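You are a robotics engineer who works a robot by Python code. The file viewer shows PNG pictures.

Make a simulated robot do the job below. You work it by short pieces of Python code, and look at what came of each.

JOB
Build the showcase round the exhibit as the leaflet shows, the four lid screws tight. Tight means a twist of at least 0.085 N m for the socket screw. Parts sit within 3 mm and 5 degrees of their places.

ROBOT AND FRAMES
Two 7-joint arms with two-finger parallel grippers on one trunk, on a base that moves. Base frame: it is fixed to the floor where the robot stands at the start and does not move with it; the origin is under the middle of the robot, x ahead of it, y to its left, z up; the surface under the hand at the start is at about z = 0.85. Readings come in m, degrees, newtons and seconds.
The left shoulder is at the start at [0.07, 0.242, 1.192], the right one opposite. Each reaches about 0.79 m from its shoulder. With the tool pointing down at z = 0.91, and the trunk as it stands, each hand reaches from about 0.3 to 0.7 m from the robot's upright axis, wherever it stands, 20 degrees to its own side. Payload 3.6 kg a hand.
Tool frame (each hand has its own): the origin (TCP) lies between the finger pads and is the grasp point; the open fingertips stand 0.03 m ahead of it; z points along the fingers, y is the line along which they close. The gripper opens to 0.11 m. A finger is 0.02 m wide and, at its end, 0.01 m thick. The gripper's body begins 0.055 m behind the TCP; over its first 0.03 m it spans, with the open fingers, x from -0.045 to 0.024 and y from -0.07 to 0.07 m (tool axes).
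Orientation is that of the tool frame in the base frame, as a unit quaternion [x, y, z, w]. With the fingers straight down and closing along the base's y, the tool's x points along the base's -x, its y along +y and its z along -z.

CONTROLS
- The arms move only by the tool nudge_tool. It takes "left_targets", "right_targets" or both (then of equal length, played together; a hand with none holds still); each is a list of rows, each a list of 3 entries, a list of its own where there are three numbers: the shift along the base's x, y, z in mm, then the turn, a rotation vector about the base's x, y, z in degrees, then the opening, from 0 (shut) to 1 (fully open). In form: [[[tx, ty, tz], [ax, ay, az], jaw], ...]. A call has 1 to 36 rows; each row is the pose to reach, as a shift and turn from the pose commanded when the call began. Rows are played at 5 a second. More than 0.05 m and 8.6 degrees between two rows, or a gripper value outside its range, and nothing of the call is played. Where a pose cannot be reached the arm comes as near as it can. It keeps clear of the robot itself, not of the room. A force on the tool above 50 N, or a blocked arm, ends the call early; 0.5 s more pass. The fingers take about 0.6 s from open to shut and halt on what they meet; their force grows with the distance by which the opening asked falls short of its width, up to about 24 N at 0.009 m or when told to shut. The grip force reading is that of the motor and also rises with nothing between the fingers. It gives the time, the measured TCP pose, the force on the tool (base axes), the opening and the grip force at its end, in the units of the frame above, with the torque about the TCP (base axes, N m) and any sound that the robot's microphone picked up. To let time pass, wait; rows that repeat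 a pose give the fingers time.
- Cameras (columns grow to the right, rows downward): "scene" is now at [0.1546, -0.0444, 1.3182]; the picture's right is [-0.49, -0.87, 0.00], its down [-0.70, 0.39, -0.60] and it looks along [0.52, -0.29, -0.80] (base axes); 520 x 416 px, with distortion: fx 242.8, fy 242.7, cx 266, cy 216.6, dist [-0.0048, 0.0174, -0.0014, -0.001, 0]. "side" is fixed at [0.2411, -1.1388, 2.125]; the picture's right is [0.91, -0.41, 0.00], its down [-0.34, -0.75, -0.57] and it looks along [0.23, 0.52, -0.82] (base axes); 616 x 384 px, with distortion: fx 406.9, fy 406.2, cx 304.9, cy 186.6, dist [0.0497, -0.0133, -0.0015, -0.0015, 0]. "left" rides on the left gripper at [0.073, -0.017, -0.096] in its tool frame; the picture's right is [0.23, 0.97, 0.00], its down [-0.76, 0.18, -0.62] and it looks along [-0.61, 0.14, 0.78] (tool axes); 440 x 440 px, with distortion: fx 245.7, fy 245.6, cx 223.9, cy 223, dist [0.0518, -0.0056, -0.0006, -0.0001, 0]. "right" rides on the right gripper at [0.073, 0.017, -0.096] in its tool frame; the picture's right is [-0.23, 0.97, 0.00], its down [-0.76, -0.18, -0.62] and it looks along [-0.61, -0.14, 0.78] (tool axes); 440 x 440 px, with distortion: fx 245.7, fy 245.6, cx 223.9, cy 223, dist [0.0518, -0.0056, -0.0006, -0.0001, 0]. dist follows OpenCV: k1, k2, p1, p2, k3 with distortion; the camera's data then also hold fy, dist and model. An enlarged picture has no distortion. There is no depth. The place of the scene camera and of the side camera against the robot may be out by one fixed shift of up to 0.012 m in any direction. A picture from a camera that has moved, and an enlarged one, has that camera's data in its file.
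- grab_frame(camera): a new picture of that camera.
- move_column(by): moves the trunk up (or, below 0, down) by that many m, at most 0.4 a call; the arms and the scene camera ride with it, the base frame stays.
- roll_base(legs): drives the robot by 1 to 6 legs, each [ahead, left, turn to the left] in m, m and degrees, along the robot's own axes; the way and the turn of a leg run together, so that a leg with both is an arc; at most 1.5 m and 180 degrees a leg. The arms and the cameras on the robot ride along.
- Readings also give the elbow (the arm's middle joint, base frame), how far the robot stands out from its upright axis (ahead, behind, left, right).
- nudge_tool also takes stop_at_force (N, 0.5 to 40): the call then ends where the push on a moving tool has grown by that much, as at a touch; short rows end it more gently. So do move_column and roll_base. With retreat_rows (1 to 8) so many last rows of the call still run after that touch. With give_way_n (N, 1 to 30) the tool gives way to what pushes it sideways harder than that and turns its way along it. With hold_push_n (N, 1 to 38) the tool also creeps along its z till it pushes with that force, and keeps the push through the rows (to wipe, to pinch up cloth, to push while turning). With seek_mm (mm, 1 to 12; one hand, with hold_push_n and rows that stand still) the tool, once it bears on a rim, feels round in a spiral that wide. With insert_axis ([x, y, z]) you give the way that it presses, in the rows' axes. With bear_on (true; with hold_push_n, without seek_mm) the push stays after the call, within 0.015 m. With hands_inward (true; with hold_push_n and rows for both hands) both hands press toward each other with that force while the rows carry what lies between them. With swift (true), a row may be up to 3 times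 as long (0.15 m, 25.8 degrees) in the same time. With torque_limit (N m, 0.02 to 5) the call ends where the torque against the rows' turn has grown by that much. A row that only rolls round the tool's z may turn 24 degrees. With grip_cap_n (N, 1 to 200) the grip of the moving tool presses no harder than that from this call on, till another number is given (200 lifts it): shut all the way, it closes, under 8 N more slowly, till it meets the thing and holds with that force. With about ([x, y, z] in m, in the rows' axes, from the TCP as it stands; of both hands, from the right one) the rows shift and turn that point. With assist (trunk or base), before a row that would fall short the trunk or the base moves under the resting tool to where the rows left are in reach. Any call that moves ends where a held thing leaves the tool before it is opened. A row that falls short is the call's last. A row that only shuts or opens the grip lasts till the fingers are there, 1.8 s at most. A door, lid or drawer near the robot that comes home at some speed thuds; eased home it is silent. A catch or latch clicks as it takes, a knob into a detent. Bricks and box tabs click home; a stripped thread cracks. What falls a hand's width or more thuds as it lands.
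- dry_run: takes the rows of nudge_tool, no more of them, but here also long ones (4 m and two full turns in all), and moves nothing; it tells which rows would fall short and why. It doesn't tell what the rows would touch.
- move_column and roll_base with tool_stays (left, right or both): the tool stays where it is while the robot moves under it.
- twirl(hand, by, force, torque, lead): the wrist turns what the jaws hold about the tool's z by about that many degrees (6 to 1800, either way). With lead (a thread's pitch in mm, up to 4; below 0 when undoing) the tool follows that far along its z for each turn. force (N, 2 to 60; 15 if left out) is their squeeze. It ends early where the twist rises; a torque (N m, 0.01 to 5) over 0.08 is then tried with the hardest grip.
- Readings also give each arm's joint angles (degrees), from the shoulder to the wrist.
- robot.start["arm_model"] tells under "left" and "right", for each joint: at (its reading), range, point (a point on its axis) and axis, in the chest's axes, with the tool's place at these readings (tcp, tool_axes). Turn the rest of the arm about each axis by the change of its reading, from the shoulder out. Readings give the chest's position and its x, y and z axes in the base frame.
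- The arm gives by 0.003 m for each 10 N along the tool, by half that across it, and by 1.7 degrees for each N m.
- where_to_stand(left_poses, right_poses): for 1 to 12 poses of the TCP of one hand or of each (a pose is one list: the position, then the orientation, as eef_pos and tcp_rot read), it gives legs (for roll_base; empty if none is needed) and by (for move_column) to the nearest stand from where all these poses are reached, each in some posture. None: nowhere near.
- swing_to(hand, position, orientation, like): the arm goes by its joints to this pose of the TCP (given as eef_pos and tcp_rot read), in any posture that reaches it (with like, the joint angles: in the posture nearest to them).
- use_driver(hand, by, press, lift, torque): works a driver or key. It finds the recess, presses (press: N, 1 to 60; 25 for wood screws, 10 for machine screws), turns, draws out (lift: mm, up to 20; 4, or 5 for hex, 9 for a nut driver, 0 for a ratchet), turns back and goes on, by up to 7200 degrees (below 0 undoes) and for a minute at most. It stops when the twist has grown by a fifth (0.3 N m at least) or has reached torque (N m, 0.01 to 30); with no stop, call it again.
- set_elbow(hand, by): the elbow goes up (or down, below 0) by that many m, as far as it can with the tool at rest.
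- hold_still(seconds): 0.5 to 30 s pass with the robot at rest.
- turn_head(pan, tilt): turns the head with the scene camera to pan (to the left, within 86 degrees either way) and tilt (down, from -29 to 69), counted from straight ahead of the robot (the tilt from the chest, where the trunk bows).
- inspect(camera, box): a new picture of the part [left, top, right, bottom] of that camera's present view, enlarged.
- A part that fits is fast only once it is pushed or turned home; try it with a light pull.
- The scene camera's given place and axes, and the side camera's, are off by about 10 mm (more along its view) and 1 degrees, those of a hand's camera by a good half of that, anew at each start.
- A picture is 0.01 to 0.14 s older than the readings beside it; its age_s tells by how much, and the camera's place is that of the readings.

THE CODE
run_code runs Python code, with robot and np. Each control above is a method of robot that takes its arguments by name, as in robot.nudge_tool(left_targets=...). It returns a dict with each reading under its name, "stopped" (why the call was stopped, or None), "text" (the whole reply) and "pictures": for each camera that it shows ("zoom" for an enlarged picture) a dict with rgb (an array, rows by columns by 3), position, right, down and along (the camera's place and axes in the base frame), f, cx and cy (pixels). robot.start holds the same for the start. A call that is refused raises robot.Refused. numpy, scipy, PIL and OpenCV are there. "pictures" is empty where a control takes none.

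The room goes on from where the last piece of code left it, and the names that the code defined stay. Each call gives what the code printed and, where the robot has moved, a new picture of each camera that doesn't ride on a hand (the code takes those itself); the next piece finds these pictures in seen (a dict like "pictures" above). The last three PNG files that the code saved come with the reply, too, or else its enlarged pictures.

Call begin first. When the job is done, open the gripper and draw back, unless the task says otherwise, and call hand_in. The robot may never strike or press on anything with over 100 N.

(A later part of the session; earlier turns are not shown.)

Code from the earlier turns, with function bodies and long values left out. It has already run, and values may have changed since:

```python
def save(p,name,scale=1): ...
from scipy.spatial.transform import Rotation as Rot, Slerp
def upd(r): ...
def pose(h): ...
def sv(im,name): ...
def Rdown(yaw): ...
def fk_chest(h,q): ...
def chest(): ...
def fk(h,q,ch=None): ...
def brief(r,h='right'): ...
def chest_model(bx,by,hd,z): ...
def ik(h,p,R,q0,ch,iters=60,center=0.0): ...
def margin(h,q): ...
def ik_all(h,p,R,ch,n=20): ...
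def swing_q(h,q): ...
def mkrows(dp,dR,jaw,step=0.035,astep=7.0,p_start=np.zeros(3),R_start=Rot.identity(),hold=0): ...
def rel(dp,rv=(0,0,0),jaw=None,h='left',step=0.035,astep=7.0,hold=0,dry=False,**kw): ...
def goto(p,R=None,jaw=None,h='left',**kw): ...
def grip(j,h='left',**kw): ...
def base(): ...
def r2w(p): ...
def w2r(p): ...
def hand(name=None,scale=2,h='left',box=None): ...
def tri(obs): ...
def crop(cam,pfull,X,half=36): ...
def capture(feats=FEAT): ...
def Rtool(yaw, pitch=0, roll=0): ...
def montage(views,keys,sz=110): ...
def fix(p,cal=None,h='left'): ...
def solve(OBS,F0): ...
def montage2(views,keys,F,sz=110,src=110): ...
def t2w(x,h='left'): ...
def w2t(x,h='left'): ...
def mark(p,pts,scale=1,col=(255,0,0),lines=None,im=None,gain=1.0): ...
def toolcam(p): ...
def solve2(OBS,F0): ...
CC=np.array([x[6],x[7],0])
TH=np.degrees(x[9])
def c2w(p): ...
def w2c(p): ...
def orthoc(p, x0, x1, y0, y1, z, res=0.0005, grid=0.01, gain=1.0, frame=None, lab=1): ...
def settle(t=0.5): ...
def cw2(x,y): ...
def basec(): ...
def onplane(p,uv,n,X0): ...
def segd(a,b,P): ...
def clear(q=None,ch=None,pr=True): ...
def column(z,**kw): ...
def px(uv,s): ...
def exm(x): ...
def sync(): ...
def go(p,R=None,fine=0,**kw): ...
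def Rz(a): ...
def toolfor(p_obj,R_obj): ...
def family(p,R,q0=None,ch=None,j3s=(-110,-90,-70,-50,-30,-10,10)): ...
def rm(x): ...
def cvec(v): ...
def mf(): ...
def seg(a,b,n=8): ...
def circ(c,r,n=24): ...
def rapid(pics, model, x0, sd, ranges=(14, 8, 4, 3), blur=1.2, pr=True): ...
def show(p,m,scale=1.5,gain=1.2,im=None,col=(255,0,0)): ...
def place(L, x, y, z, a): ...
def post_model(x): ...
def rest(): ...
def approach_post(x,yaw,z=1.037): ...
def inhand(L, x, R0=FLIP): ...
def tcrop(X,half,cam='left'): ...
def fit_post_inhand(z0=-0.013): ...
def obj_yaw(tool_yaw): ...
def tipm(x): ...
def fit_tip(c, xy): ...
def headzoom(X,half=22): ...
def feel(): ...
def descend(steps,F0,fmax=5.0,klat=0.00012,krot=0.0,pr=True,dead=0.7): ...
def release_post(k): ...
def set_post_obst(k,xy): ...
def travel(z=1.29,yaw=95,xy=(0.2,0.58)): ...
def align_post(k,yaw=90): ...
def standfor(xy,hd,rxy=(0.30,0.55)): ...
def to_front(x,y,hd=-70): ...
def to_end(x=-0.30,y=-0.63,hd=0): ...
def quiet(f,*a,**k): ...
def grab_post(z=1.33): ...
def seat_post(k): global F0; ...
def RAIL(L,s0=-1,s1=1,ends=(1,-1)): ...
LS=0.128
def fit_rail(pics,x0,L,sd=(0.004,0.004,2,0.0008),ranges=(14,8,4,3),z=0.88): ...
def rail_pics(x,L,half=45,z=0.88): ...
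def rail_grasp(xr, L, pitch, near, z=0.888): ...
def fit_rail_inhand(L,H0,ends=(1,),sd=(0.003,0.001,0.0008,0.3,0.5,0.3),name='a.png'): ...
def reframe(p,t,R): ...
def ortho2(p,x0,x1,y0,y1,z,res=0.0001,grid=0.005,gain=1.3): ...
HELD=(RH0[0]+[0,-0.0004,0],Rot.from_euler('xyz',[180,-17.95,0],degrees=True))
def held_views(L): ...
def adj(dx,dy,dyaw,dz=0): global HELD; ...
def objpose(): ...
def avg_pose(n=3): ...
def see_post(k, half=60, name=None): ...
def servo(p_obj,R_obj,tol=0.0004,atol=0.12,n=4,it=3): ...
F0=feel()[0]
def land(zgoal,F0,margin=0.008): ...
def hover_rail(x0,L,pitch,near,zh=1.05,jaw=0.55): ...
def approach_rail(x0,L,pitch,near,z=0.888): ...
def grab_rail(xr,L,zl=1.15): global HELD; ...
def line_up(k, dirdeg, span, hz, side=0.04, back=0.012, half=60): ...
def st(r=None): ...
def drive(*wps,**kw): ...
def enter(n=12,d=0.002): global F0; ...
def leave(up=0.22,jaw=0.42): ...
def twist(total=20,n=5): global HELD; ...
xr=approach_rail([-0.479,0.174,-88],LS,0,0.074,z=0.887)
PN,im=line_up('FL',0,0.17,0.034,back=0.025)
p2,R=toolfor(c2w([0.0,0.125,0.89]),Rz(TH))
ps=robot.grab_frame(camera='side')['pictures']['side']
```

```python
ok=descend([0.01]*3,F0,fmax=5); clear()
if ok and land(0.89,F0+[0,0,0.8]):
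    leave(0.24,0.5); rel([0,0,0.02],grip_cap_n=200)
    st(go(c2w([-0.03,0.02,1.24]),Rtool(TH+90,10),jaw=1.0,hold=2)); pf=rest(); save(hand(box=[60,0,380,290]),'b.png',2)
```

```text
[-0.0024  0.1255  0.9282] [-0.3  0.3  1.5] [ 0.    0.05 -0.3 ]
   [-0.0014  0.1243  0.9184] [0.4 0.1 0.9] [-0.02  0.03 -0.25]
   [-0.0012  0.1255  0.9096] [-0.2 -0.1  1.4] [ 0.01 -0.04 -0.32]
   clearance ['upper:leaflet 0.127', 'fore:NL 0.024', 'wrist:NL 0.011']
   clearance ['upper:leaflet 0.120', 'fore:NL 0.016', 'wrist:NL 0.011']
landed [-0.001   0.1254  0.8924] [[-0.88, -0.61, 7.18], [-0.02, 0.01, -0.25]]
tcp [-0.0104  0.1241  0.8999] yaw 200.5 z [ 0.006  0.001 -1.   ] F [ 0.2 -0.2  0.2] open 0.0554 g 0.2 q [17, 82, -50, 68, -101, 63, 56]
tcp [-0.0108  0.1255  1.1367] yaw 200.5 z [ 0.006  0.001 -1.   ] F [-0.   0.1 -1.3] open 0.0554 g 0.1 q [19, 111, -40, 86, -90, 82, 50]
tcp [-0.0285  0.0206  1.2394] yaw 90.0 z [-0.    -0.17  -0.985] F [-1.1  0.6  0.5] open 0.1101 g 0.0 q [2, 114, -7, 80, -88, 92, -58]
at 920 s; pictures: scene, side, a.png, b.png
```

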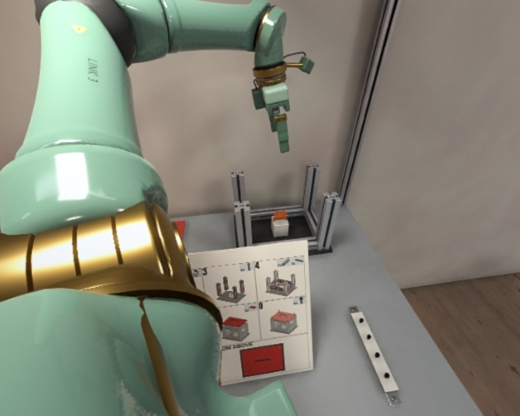

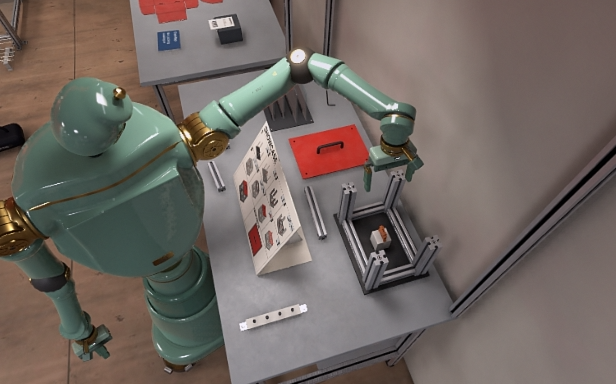

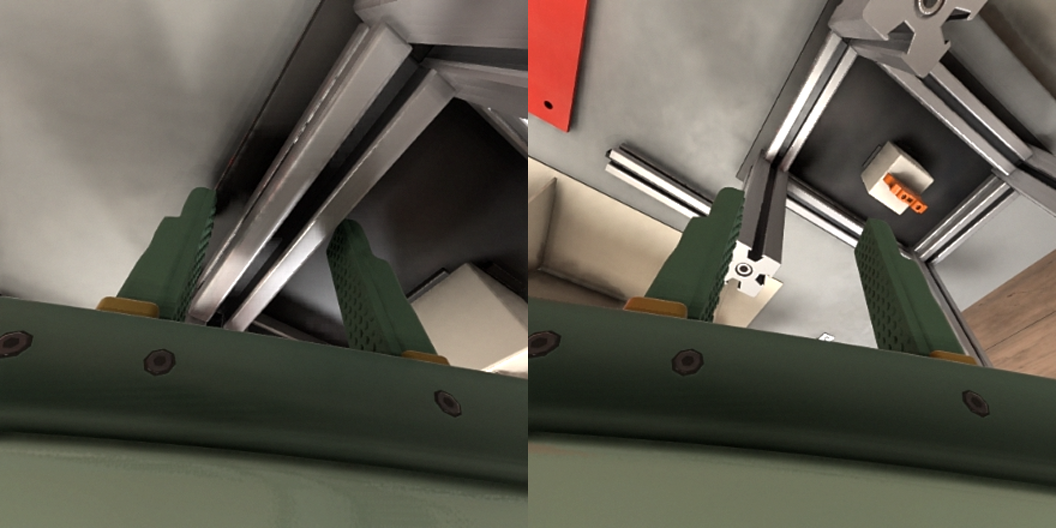

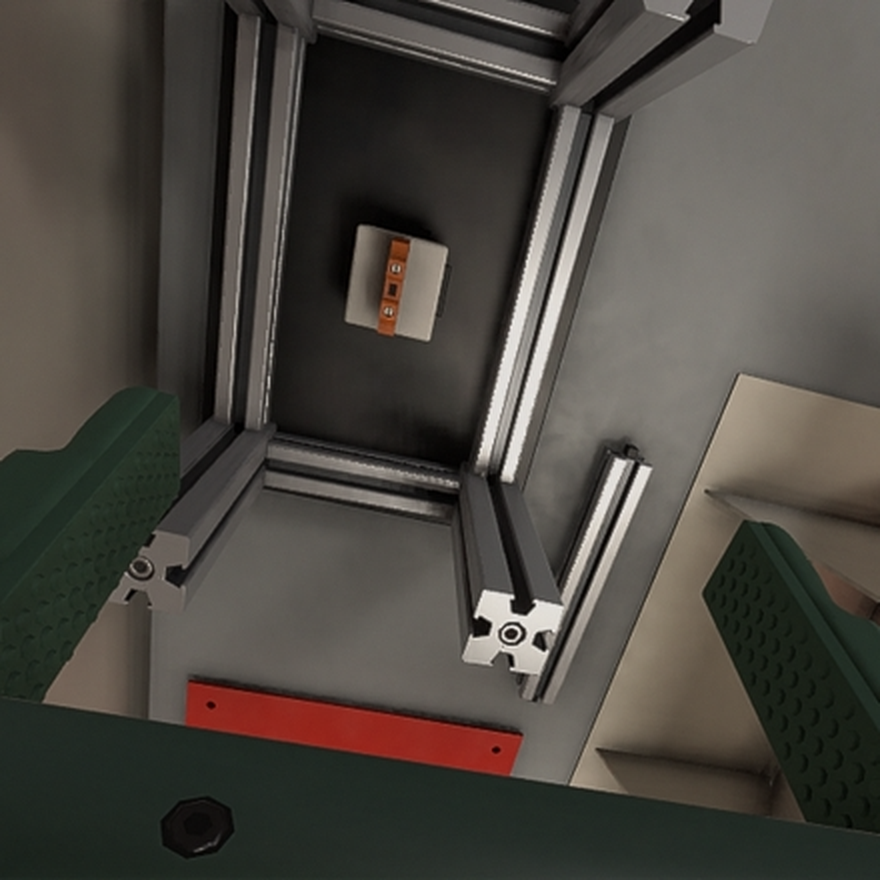

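```python
travel(1.25,140,(0.28,0.55)); drive(cw2(-0.85,0.3),(TH-55,),cw2(-0.83,0.66))
st(go(c2w([-0.15,0.74,1.2]),Rtool(TH+90,10),jaw=1.0,hold=2)); clear(); pf=rest(); A1=fix(hand(box=[90,0,370,280])); save(A1,'a.png',2)
ps=robot.grab_frame(camera='side')['pictures']['side']; save(crop('side',ps,c2w([-0.15,0.74,0.92]),55),'c.png',1.4)
```

```text
tcp [-0.1097  0.0997  1.2504] yaw 68.1 z [ 0.005 -0.    -1.   ] F [-0.4  0.2 -0.6] open 0.1101 g 0.1 q [28, 124, -31, 105, -90, 96, -73]
base [ -0.8369   0.6581 -54.6069] None []
tcp [-0.1513  0.7378  1.1997] yaw 90.1 z [ 0.006 -0.169 -0.986] F [-0.5  0.7  0.3] open 0.1101 g 0.0 q [24, 111, -31, 89, -89, 90, -75]
   clearance ['upper:leaflet 0.445', 'fore:wall 0.274', 'wrist:wall 0.276']
at 929 s; pictures: scene, side, a.png, c.png
```

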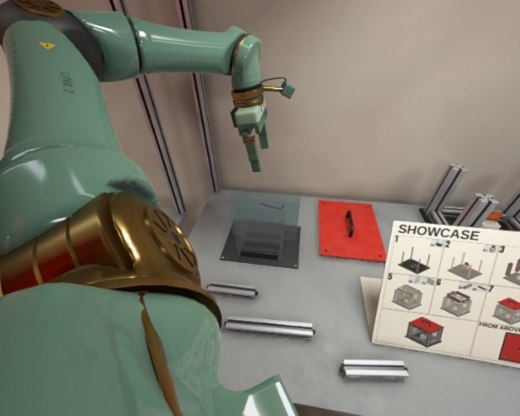

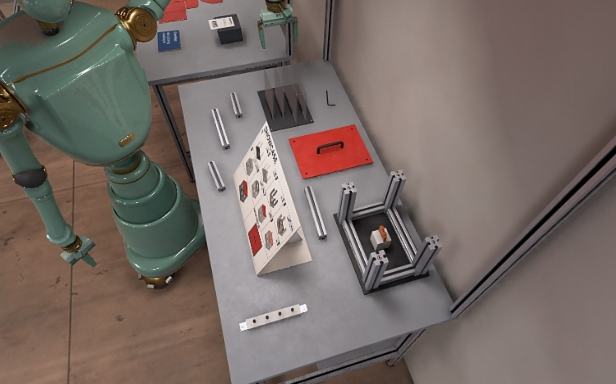

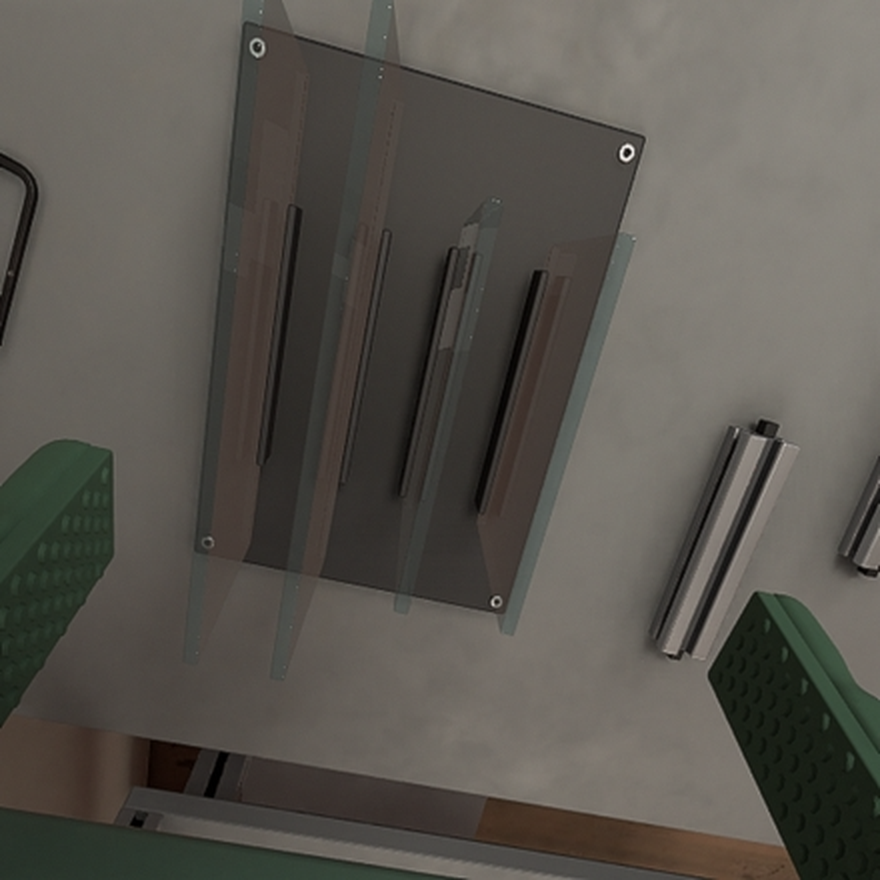

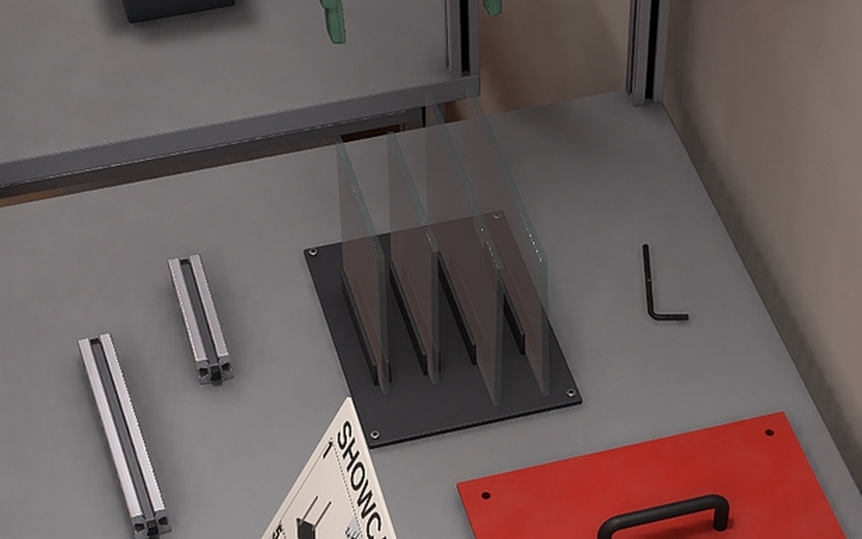

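```python
st(go(c2w([-0.20,0.66,1.2]),Rtool(TH+90,5),jaw=1.0,hold=2)); pf=rest(); A2=fix(hand(box=[70,0,350,280])); save(A2,'a.png',2)
```

```text
tcp [-0.2018  0.6608  1.2019] yaw 90.0 z [-0.001 -0.093 -0.996] F [-0.7 -0.3 -0.3] open 0.1101 g 0.1 q [7, 110, -9, 100, -96, 92, -57]
at 931 s; pictures: scene, side, a.png
```

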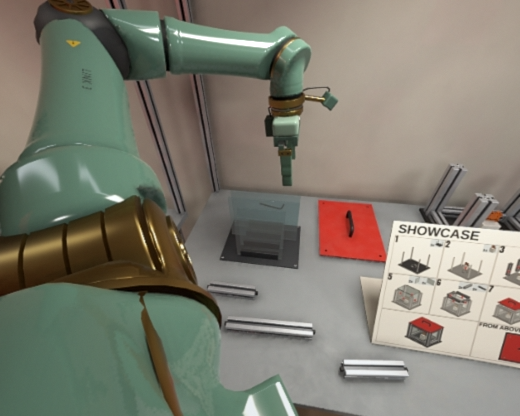

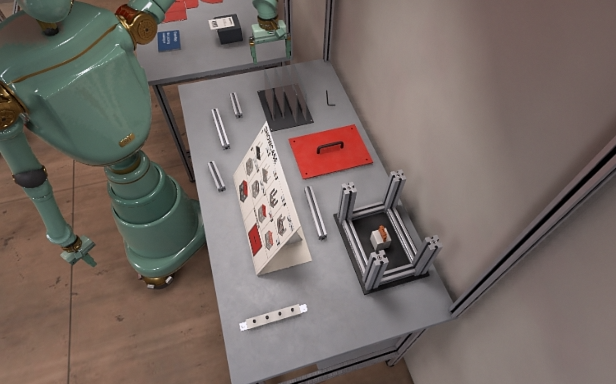

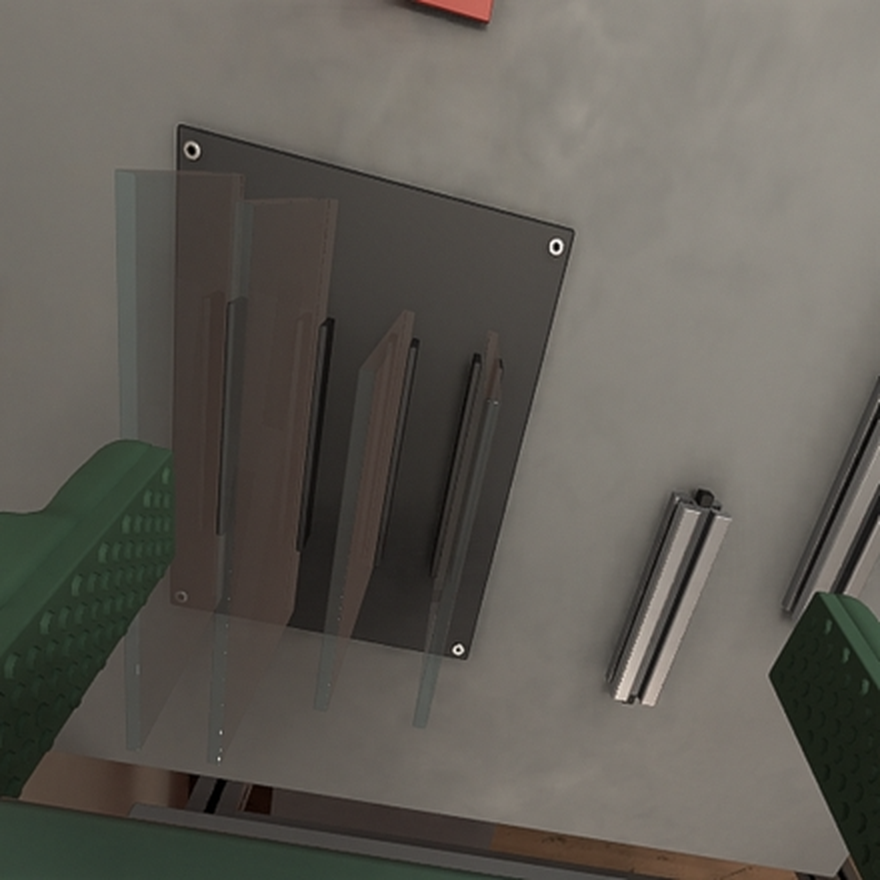

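```python
for n,a,b in [('p1 near',(628,234),(492,402)),('p1 far',(507,634),(420,727)),('p2 far',(402,613),(321,709)),('p3 far',(277,679),(214,764)),('p4 far',(190,664),(133,750)),('screw',(626,152),(556,246))]:
    X,e=tri([(A1,px(a,2)),(A2,px(b,2))]); print(n,w2c(X),e)
def enh(p,g=2.2):
    q=dict(p); im=np.asarray(p['rgb'],float); m=im.mean(2,keepdims=True); q['rgb']=np.clip((m+(im-m)*2.5-25)*g*0.75,0,255); return q
sv(np.vstack([orthoc(enh(A),-0.24,-0.06,0.58,0.86,1.012,0.0003,0.02) for A in (A1,A2)]),'a.png')
```

```text
p1 near [-0.2044  0.6636  1.0108] [1.22, 1.22]
p1 far [-0.205   0.8082  1.0099] [1.21, 1.21]
p2 far [-0.1608  0.8077  1.0105] [0.79, 0.79]
p3 far [-0.1166  0.8462  1.0136] [0.99, 0.99]
p4 far [-0.0806  0.8472  1.0124] [0.53, 0.53]
screw [-0.2306  0.6184  0.8484] [1.35, 1.35]
at 931 s; pictures: a.png
```

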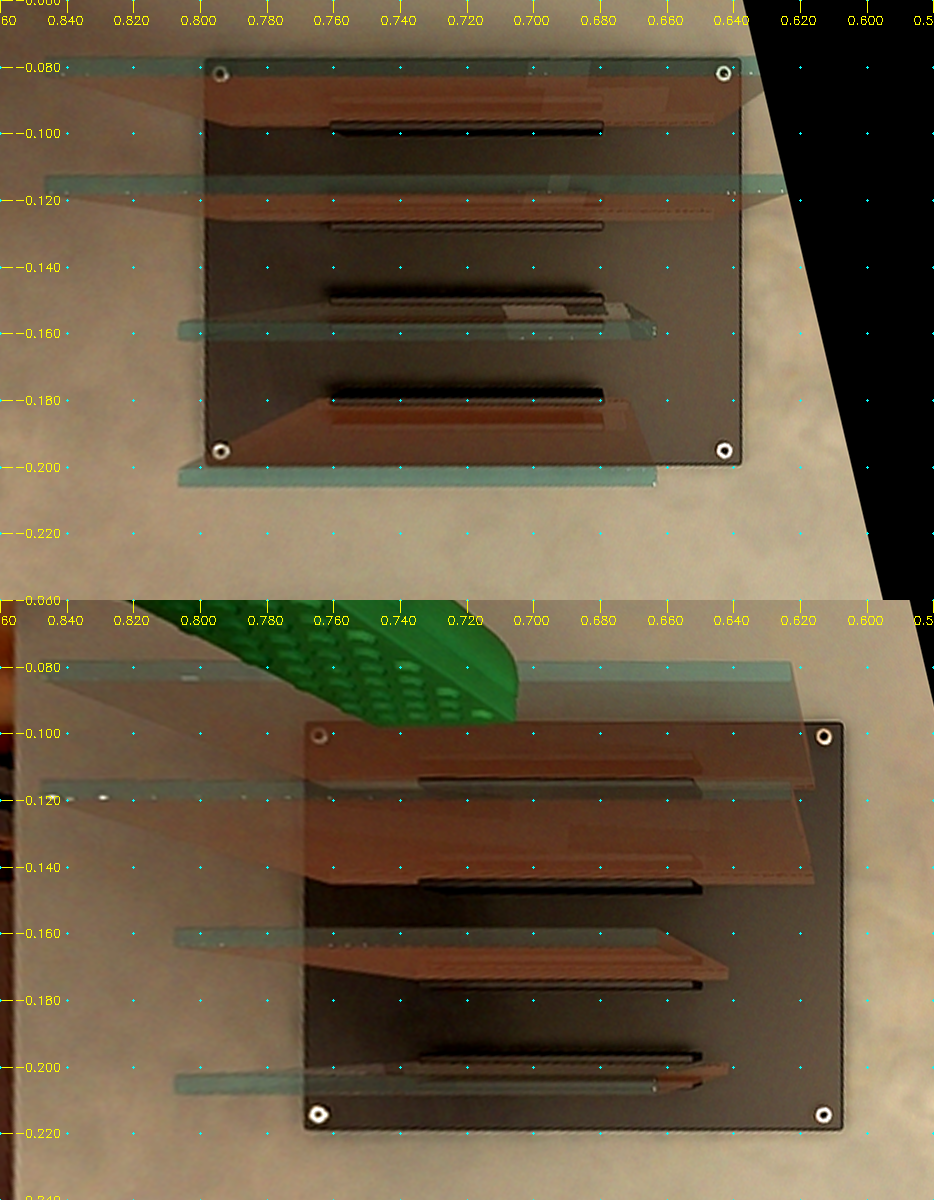

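```python
HP=0.157; ZPT=1.0115
def pane_hover(xp,L,pitch,jaw=0.2):
    st(go(c2w([xp,0.735-(0.0 if L<0.2 else 0.0),ZPT+0.06]),Rtool(TH+90,pitch),jaw=jaw,hold=2)); pf=rest()
    c=fix(crop('left',pf,c2w([xp,0.69,ZPT]),85))
    return ortho2(reframe(enh(c),CC,Rz(TH)),xp-0.02,xp+0.02,0.61,0.78,ZPT,0.00015,0.005,1.0)
sv(pane_hover(-0.204,0.144,0),'a.png')
```

```text
tcp [-0.2042  0.7385  1.0717] yaw 90.0 z [-0.004 -0.004 -1.   ] F [0.1 0.9 0.3] open 0.0219 g 0.2 q [17, 107, -41, 104, -98, 72, -53]
at 933 s; pictures: scene, side, a.png
```

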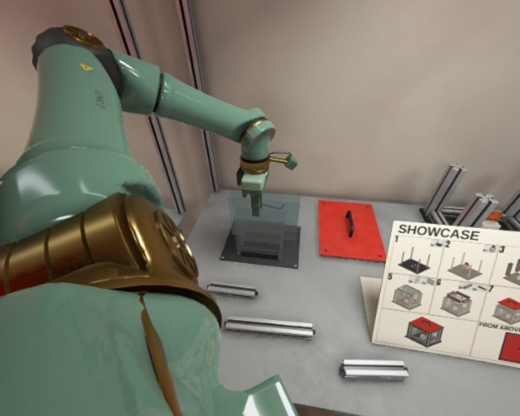

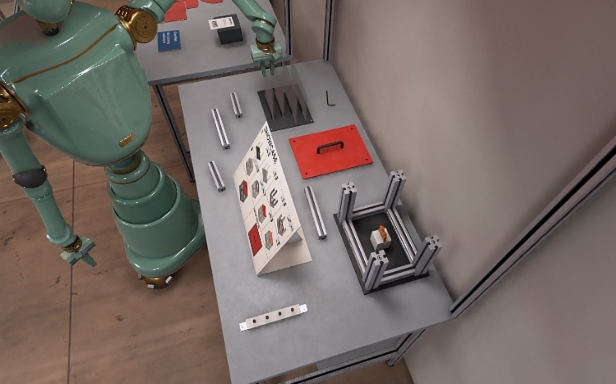

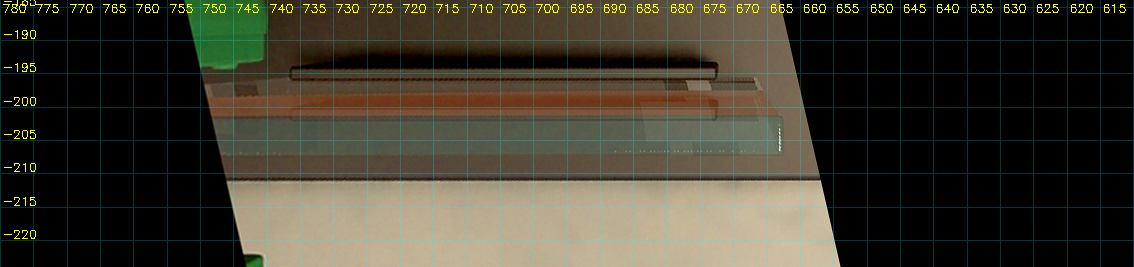

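```python
def grab_pane(xs,L,pitch,yend,dy=0.0):
    global HELD
    yc=yend+L/2; R=Rtool(TH+90,pitch)
    r=goto(c2w([xs,yc+dy,ZPT+0.002]),R,step=0.012,hold=2,stop_at_force=4); rest(); st(r); p0=w2c(pose('left')[0])
    if r.get('stopped'): raise Exception('touched')
    if abs(p0[0]-xs)>0.001: rel(cvec([xs-p0[0],0,0]),hold=1)
    st(grip(0.0)); pa,Ra,_,_=avg_pose(2); print(feel())
    t=Ra.inv().apply(c2w([xs,yc,ZPT])-pa); e=(Ra.inv()*Rz(TH-90)).as_euler('xyz',degrees=True)
    HELD=(np.array([t[0],-0.0004,t[2]]),Rot.from_euler('xyz',[180,e[1],0],degrees=True)); print(t,e)
    for i in range(3): rel([0,0,0.012],step=0.004,hold=3,stop_at_force=10); print(np.round(feel(),2).tolist())
    sync(); st(rel([0,0,1.30-pose('left')[0][2]],step=0.025,hold=3)); print(mf()); rest()
def pane_views(L):
    P=lambda v:HELD[0]+HELD[1].apply(v); g=HELD[1].inv().apply(-HELD[0])[0]
    c1=reframe(enh(tcrop(P([L/2-0.012,0,-HP]),37),1.9),*HELD); xe=min(L/2,g+0.072)
    c2=reframe(enh(tcrop(P([xe-0.015,0,0]),62),1.9),*HELD); c3=reframe(enh(tcrop(P([g,0,0]),62),1.9),*HELD)
    return np.hstack([ortho2(c1,L/2-0.03,L/2+0.01,-0.015,0.015,-HP,gain=1)[:400],ortho2(c2,xe-0.032,xe+0.008,-0.015,0.015,0,gain=1)[:400],ortho2(c3,g-0.02,g+0.02,-0.015,0.015,0,gain=1)[:400]])
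grab_pane(-0.2008,0.144,0,0.6627); sv(pane_views(0.144),'a.png'); hand('b.png',1.3)
```

```text
tcp [-0.1992  0.7345  1.0142] yaw 89.9 z [-0.005  0.005 -1.   ] F [-0.6 -0.4  0.1] open 0.0219 g 0.1 q [13, 99, -41, 100, -104, 69, -51]
tcp [-0.2037  0.7337  1.0136] yaw 90.2 z [-0.022  0.006 -1.   ] F [-3.6  0.   1.5] open 0.006 g 24.6 q [13, 99, -40, 100, -103, 70, -51]
(array([-3.9825,  0.317 ,  1.51  ]), array([0.0121, 0.5359, 0.    ]))
[-0.0007 -0.0032  0.0011] [-178.5934    0.4229    0.0772]
[[-3.95, -0.06, -2.23], [-0.03, 0.54, 0.08]]
[[-3.42, 0.1, -2.3], [-0.03, 0.51, 0.07]]
[[0.07, 0.23, -1.47], [-0.04, -0.01, 0.01]]
tcp [-0.2034  0.7342  1.3019] yaw 89.9 z [-0.005  0.007 -1.   ] F [ 0.7  0.2 -2.5] open 0.0059 g 23.9 q [17, 128, -21, 94, -85, 103, -76]
[-0.0739  0.6559 -1.3   ]
at 947 s; pictures: scene, side, a.png, b.png
```

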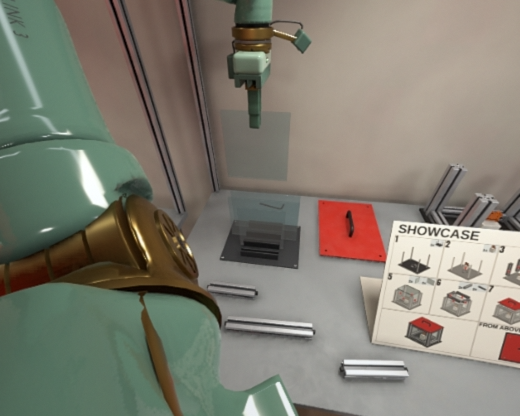

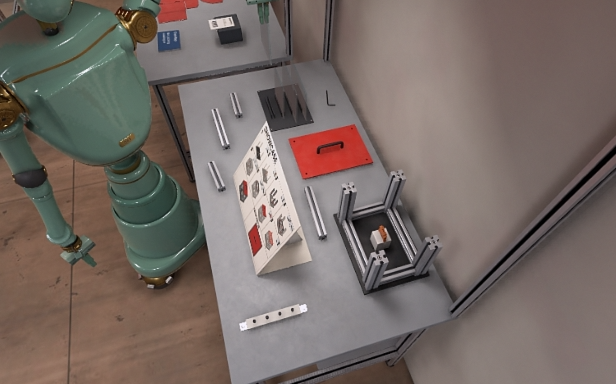

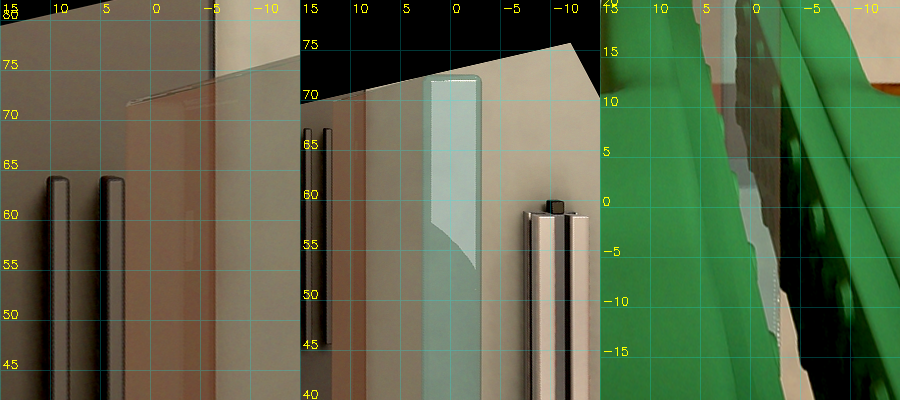

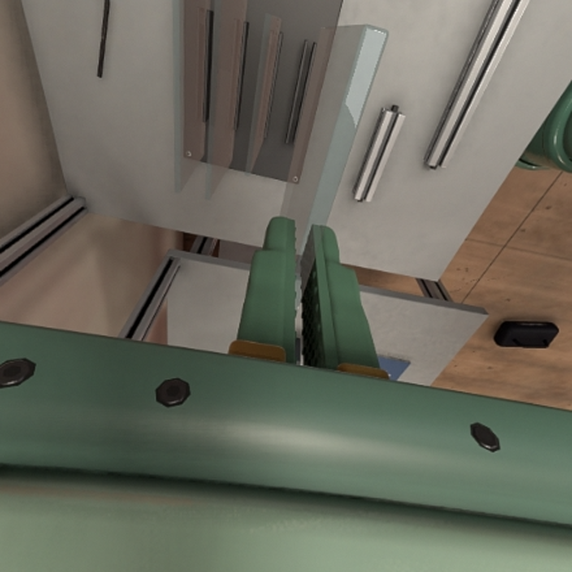

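```python
def adjpane(top_end,top_y,bot_end,bot_y,L,yaw=0):
    global HELD
    dR=Rot.from_rotvec([(bot_y-top_y)/1000/HP,(top_end-bot_end)/1000/HP,np.radians(yaw)])
    HELD=(HELD[0]+HELD[1].apply([top_end/1000-L/2,top_y/1000,0]),HELD[1]*dR)
adjpane(72.5,-0.05,71.8,-0.6,0.144)
st(go(r2w([0.28,0.55,1.31]),Rtool(TH+170)))
drive(cw2(-0.85,0.3),(TH-72,),cw2(-0.735,0.19))
PN,im=line_up('FL',0,0.17,HP+0.004,side=0.03,back=0.02,half=40)
def pane_check(L,k):
    P=lambda v:HELD[0]+HELD[1].apply(v); rest()
    c1=reframe(enh(tcrop(P([L/2-0.005,0,-HP]),37),1.6),*HELD)
    return ortho2(c1,L/2-0.02,L/2+0.024,-0.022,0.022,-HP-0.002,gain=1)
sv(np.hstack([im[:440,:528],pane_check(0.144,'FL')[:440]]),'a.png')
ps=robot.grab_frame(camera='side')['pictures']['side']; save(crop('side',ps,c2w([0.0,0.125,1.07]),45),'c.png',1.3)
```

```text
tcp [-0.2248  0.7469  1.3097] yaw 169.8 z [ 0.     0.001 -1.   ] F [-0.  -0.7 -1.5] open 0.0059 g 24.3 q [23, 132, -26, 100, -83, 101, 4]
base [ -0.7338   0.189  -71.6069] None []
tcp [0.0175 0.0955 1.2298] yaw 179.8 z [-0.001  0.002 -1.   ] F [-0.5  0.3 -1.8] open 0.0059 g 23.6 q [-5, 118, -16, 66, -84, 97, 13]
   clearance ['upper:leaflet 0.219', 'fore:wall 0.102', 'wrist:wall 0.105']
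  fit [ 0.0836  0.1252 -1.95    1.0577] inliers 38/56
post [0.0832 0.1256 1.0575]
  err mm [-0.56 -0.23  1.56] deg [ 0.15 -0.24 -0.31]
  err mm [ 0.09  0.6  -0.18] deg [-0.26  0.3   0.19]
at 970 s; pictures: scene, side, a.png, c.png
```

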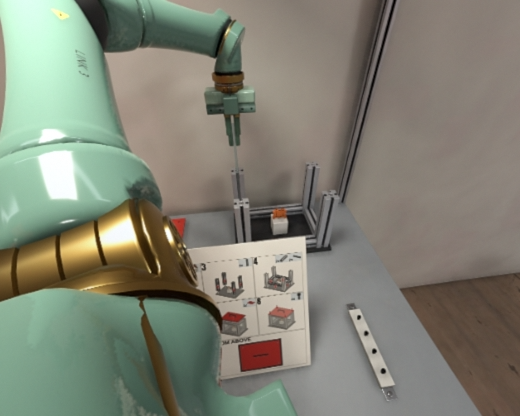

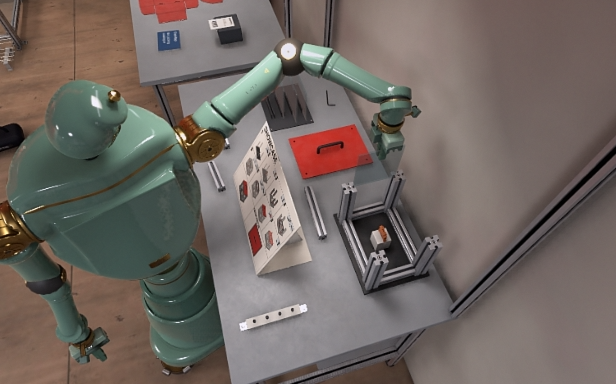

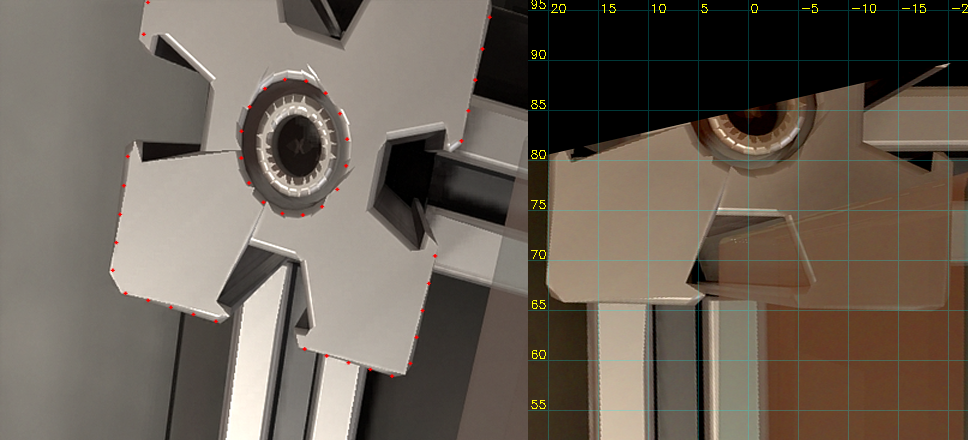

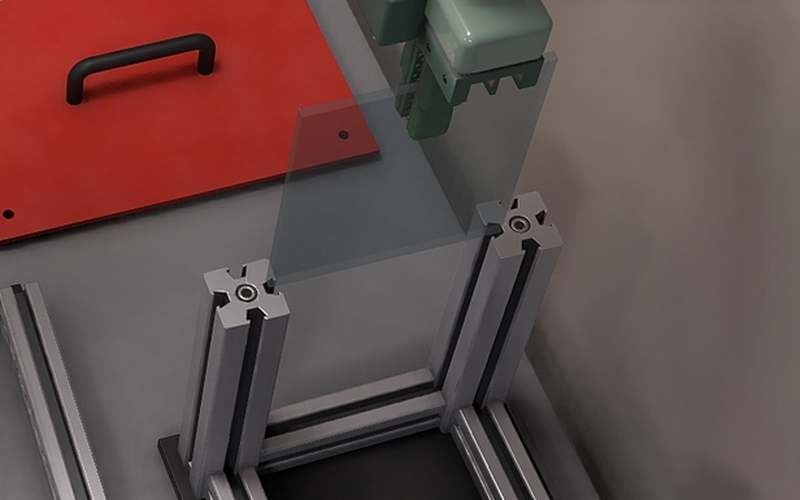

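```python
def seat_pane():
    if not enter(8): return False
    sync(); z=w2c(t2w(HELD[0]))[2]; d=z-1.052; n=int(np.ceil(d/0.017))
    if not descend([d/n]*n,F0,pr=False): print('blocked',w2c(t2w(HELD[0])),feel()); return False
    clear(); descend([0.0015]*14,F0,fmax=3,pr=False); f=w2c(t2w(HELD[0])); print('landed',f,np.round(feel(),2).tolist())
    return abs(f[2]-1.038)<0.003
ok=seat_pane(); print(ok)
ps=robot.grab_frame(camera='side')['pictures']['side']; save(crop('side',ps,c2w([0.0,0.125,0.95]),45),'c.png',1.3)
```

```text
entered [-0.0016  0.1253  1.2029] [ 0.3 -0.3  0.1] [-0.11 -0.01  0.07]
   clearance ['upper:leaflet 0.183', 'fore:wall 0.119', 'wrist:FL 0.078']
landed [-0.0016  0.1253  1.0385] [[-0.13, 0.23, 4.54], [0.05, 0.06, -0.01]]
True
at 1003 s; pictures: scene, side, c.png
```

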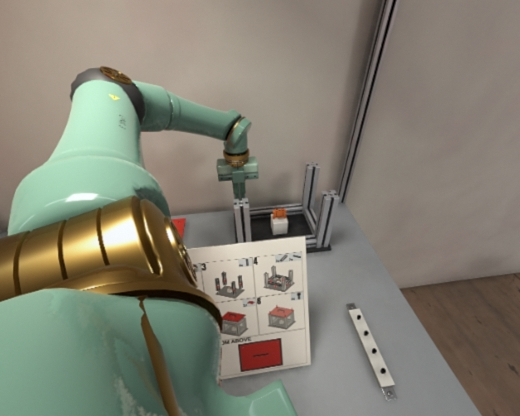

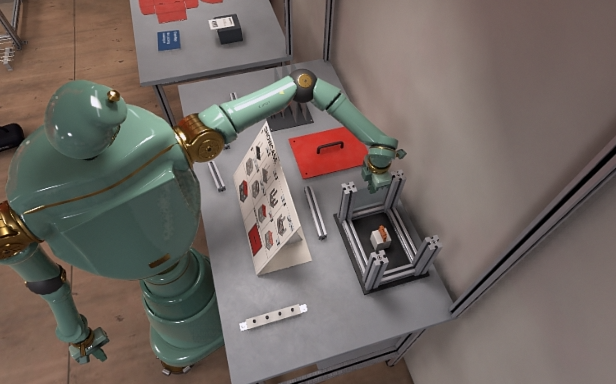

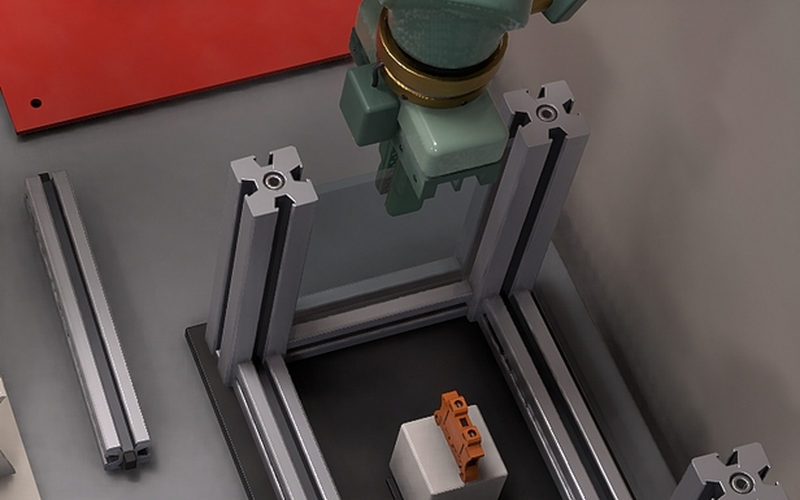

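```python
def leave_pane():
    rel([0,0,0.001],hold=1); st(grip(0.22)); st(rel([0,0,0.08],step=0.015,stop_at_force=5))
leave_pane()
travel(1.25,150,(0.28,0.55)); drive(cw2(-0.85,0.3),(TH-55,),cw2(-0.81,0.66))
st(go(c2w([-0.16,0.735,1.2]),Rtool(TH+90,0)))
sv(pane_hover(-0.160,0.144,0),'a.png')
```

```text
tcp [-0.0005  0.1246  1.0397] yaw 180.0 z [-0.006  0.006 -1.   ] F [-0.5  0.1 -0.2] open 0.0238 g 0.1 q [9, 99, -37, 76, -93, 75, 29]
tcp [-0.0023  0.1253  1.1169] yaw 179.8 z [-0.006  0.006 -1.   ] F [ 1.1 -0.1  1. ] open 0.0238 g 0.0 q [11, 109, -36, 79, -88, 82, 25]
tcp [-0.1234  0.0982  1.2497] yaw 78.1 z [-0.008 -0.005 -1.   ] F [-0.5 -0.4  1.1] open 0.0238 g 0.0 q [25, 127, -32, 106, -85, 92, -63]
base [ -0.8108   0.6574 -54.8069] None []
tcp [-0.1592  0.7342  1.1988] yaw 90.4 z [-0.003  0.005 -1.   ] F [ 0.3 -0.5  0.4] open 0.0238 g 0.0 q [17, 119, -29, 99, -89, 88, -66]
tcp [-0.1617  0.7385  1.0708] yaw 89.9 z [ 0.002 -0.008 -1.   ] F [-0.3 -0.1  0.8] open 0.0219 g 0.0 q [14, 107, -39, 100, -96, 72, -55]
at 1021 s; pictures: scene, side, a.png
```

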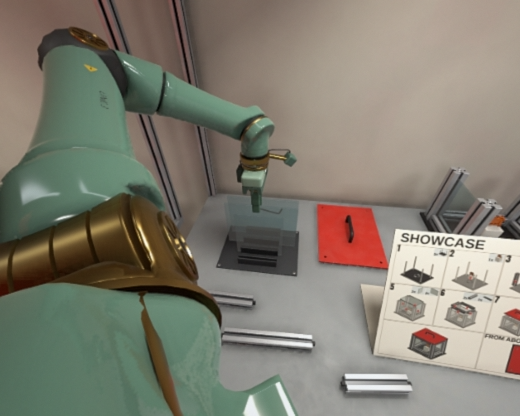

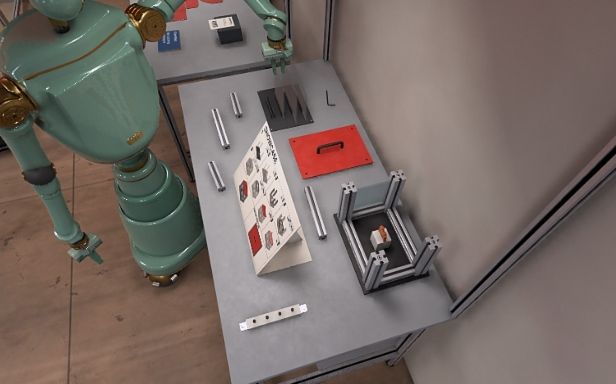

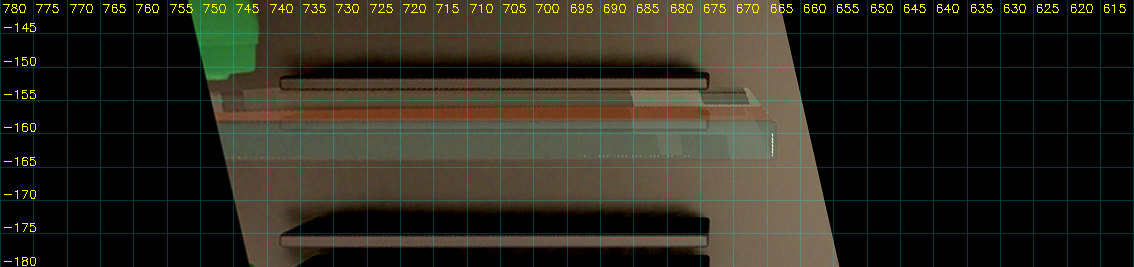

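```python
def grab_pane(xtop,xs,L,pitch,yend,dy=0.0):
    global HELD
    yc=yend+L/2; R=Rtool(TH+90,pitch)
    r=goto(c2w([xtop,yc+dy,ZPT+0.002]),R,step=0.012,hold=2,stop_at_force=4); rest(); st(r); p0=w2c(pose('left')[0])
    if r.get('stopped'): raise Exception('touched')
    rel(cvec([xs-p0[0],0,0]),hold=1,step=0.002); grip(0.0)
    for i in range(4):
        rel([0,0,0],hold=3); f,t=feel(); print(f.round(1),t.round(2))
        if abs(f[0])<0.8: break
        rel(cvec([np.clip(f[0]*0.0006,-0.002,0.002),0,0]))
    pa,Ra,_,_=avg_pose(2)
    t=Ra.inv().apply(c2w([xs,yc,ZPT])-pa); e=(Ra.inv()*Rz(TH-90)).as_euler('xyz',degrees=True)
    HELD=(np.array([t[0],-0.0004,t[2]]),Rot.from_euler('xyz',[180,e[1],0],degrees=True)); print(t,e)
    for i in range(3): rel([0,0,0.012],step=0.004,hold=3,stop_at_force=10); print(np.round(feel()[0],1).tolist())
    sync(); st(rel([0,0,1.30-pose('left')[0][2]],step=0.025,hold=3)); rest()
grab_pane(-0.161,-0.166,0.144,0,0.6636); sv(pane_views(0.144),'a.png')
```

```text
tcp [-0.1597  0.7346  1.0144] yaw 89.9 z [ 0.001  0.001 -1.   ] F [-0.4 -0.2  0.2] open 0.0219 g 0.1 q [10, 99, -38, 97, -103, 69, -52]
[ 0.7 -0.   0.4] [ 0.01 -0.09  0.03]
[-0.001  -0.0005  0.0028] [179.8211   0.0939  -0.0659]
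[0.9, 0.1, -1.4]
[1.1, -0.3, -2.1]
[-0.1, -0.1, -1.2]
tcp [-0.1659  0.7352  1.2984] yaw 89.9 z [-0.     0.003 -1.   ] F [-0.3 -0.8 -1.4] open 0.0054 g 23.9 q [16, 129, -22, 93, -83, 100, -77]
at 1037 s; pictures: scene, side, a.png
```

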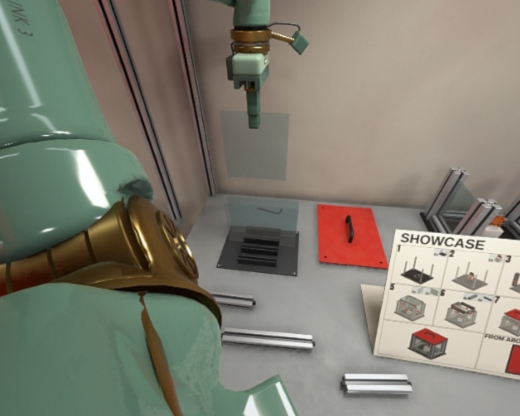

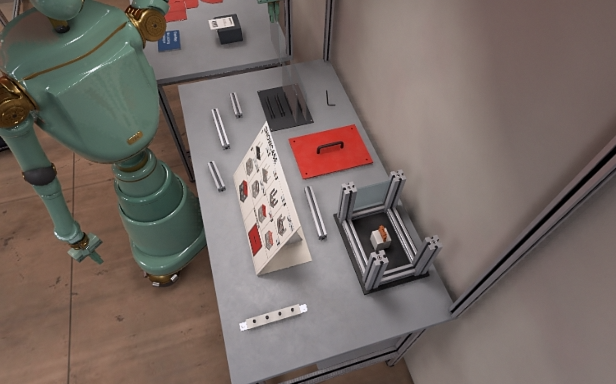

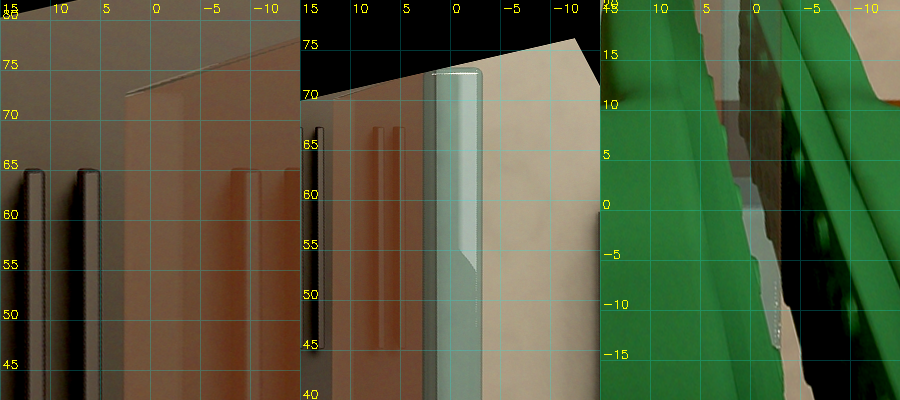

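```python
adjpane(73.2,-0.15,72.7,-0.35,0.144)
st(go(r2w([0.26,0.55,1.31]),Rdown(base()[2]+178)))
drive(cw2(-0.9,0.5)); quiet(to_end,-0.31,-0.68,0); print(basec())
PN,im=line_up('FR',0,0.17,HP+0.004,side=0.03,back=0.02,half=40)
sv(np.hstack([im[:440,:528],pane_check(0.144,'FR')[:440]]),'a.png')
upd(robot.turn_head(pan=55,tilt=42)); save(headzoom(c2w([0.0,-0.125,1.07]),45),'c.png',1.4)
```

```text
tcp [-0.2126  0.7604  1.3115] yaw 123.4 z [ 0.    -0.003 -1.   ] F [ 0.2 -0.2 -1. ] open 0.0054 g 23.6 q [27, 135, -30, 104, -81, 99, -42]
base [ -0.8959   0.4973 -55.1069] None []
[-0.3137 -0.6803 -0.2069]
tcp [ 0.0207 -0.155   1.2276] yaw 179.9 z [ 0.001 -0.001 -1.   ] F [-0.1 -0.  -1.2] open 0.0054 g 23.4 q [9, 123, -18, 103, -85, 88, -24]
   clearance ['upper:framepost 0.317', 'fore:wall 0.100', 'wrist:wall 0.103']
  fit [ 0.085  -0.1249 -1.3031  1.059 ] inliers 40/56
post [ 0.0853 -0.1247  1.0589]
  err mm [ 0.3   0.1  -0.79] deg [ 0.08 -0.01  0.07]
at 1069 s; pictures: scene, side, a.png, c.png
```

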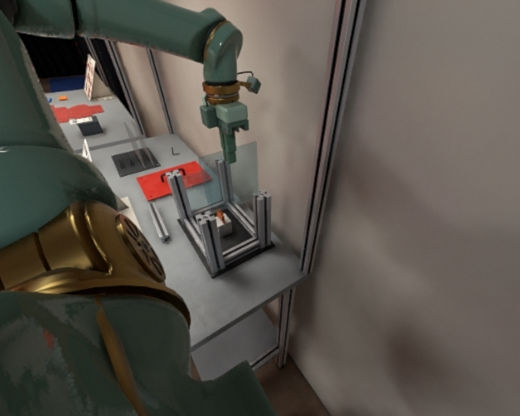

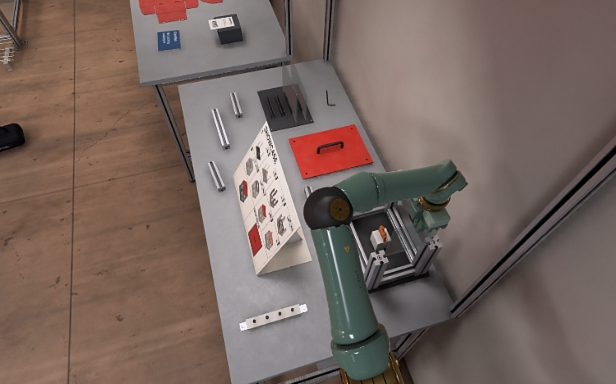

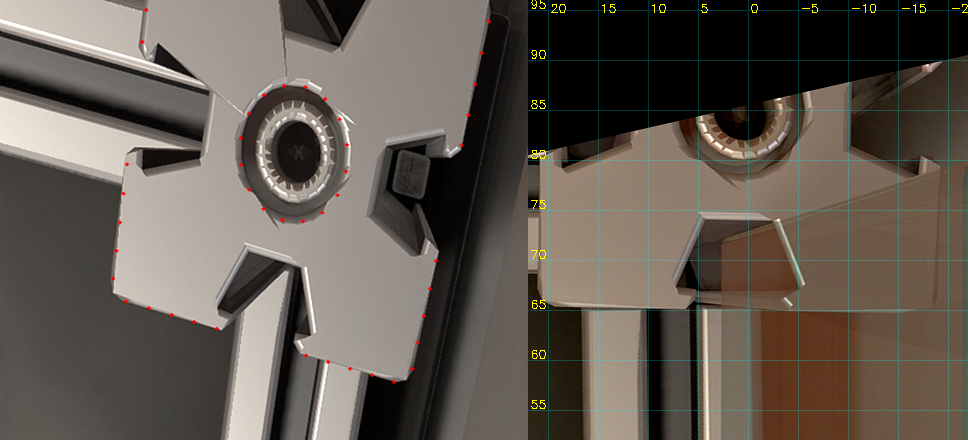

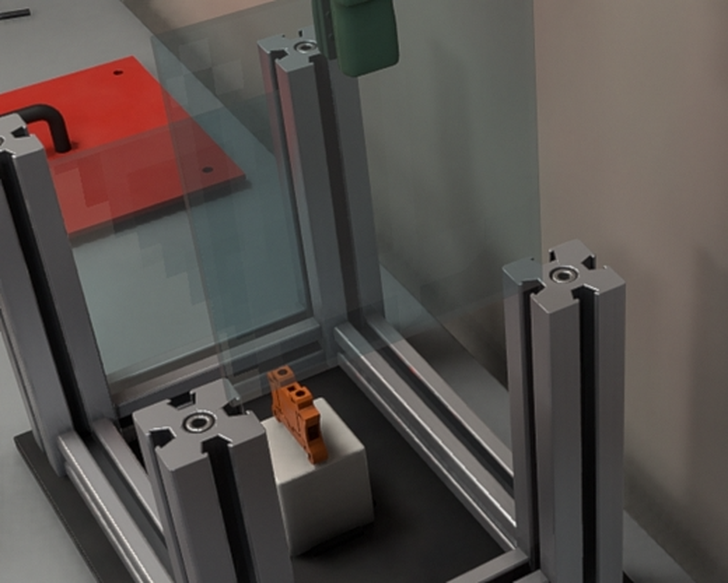

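```python
rel(cvec([0,0.0008,0]),hold=1)
if seat_pane(): leave_pane()
save(headzoom(c2w([0.0,-0.125,0.97]),50),'c.png',1.3)
```

```text
entered [-0.0004 -0.1248  1.2051] [ 0.3 -0.3 -0. ] [-0.03  0.03  0.02]
   clearance ['upper:leaflet 0.261', 'fore:wall 0.121', 'wrist:NR 0.079']
landed [-0.0004 -0.1233  1.0385] [[-0.32, 0.01, 5.22], [-0.02, 0.1, 0.02]]
tcp [ 0.0004 -0.124   1.04  ] yaw 180.0 z [ 0.    -0.002 -1.   ] F [ 0.1 -1.2  0.2] open 0.0237 g 0.0 q [4, 104, -31, 101, -99, 69, -14]
tcp [-0.001  -0.1244  1.1199] yaw 180.0 z [ 0.  0. -1.] F [-0.3  0.6  0. ] open 0.0237 g 0.1 q [10, 114, -32, 104, -91, 74, -20]
at 1109 s; pictures: scene, side, c.png
```

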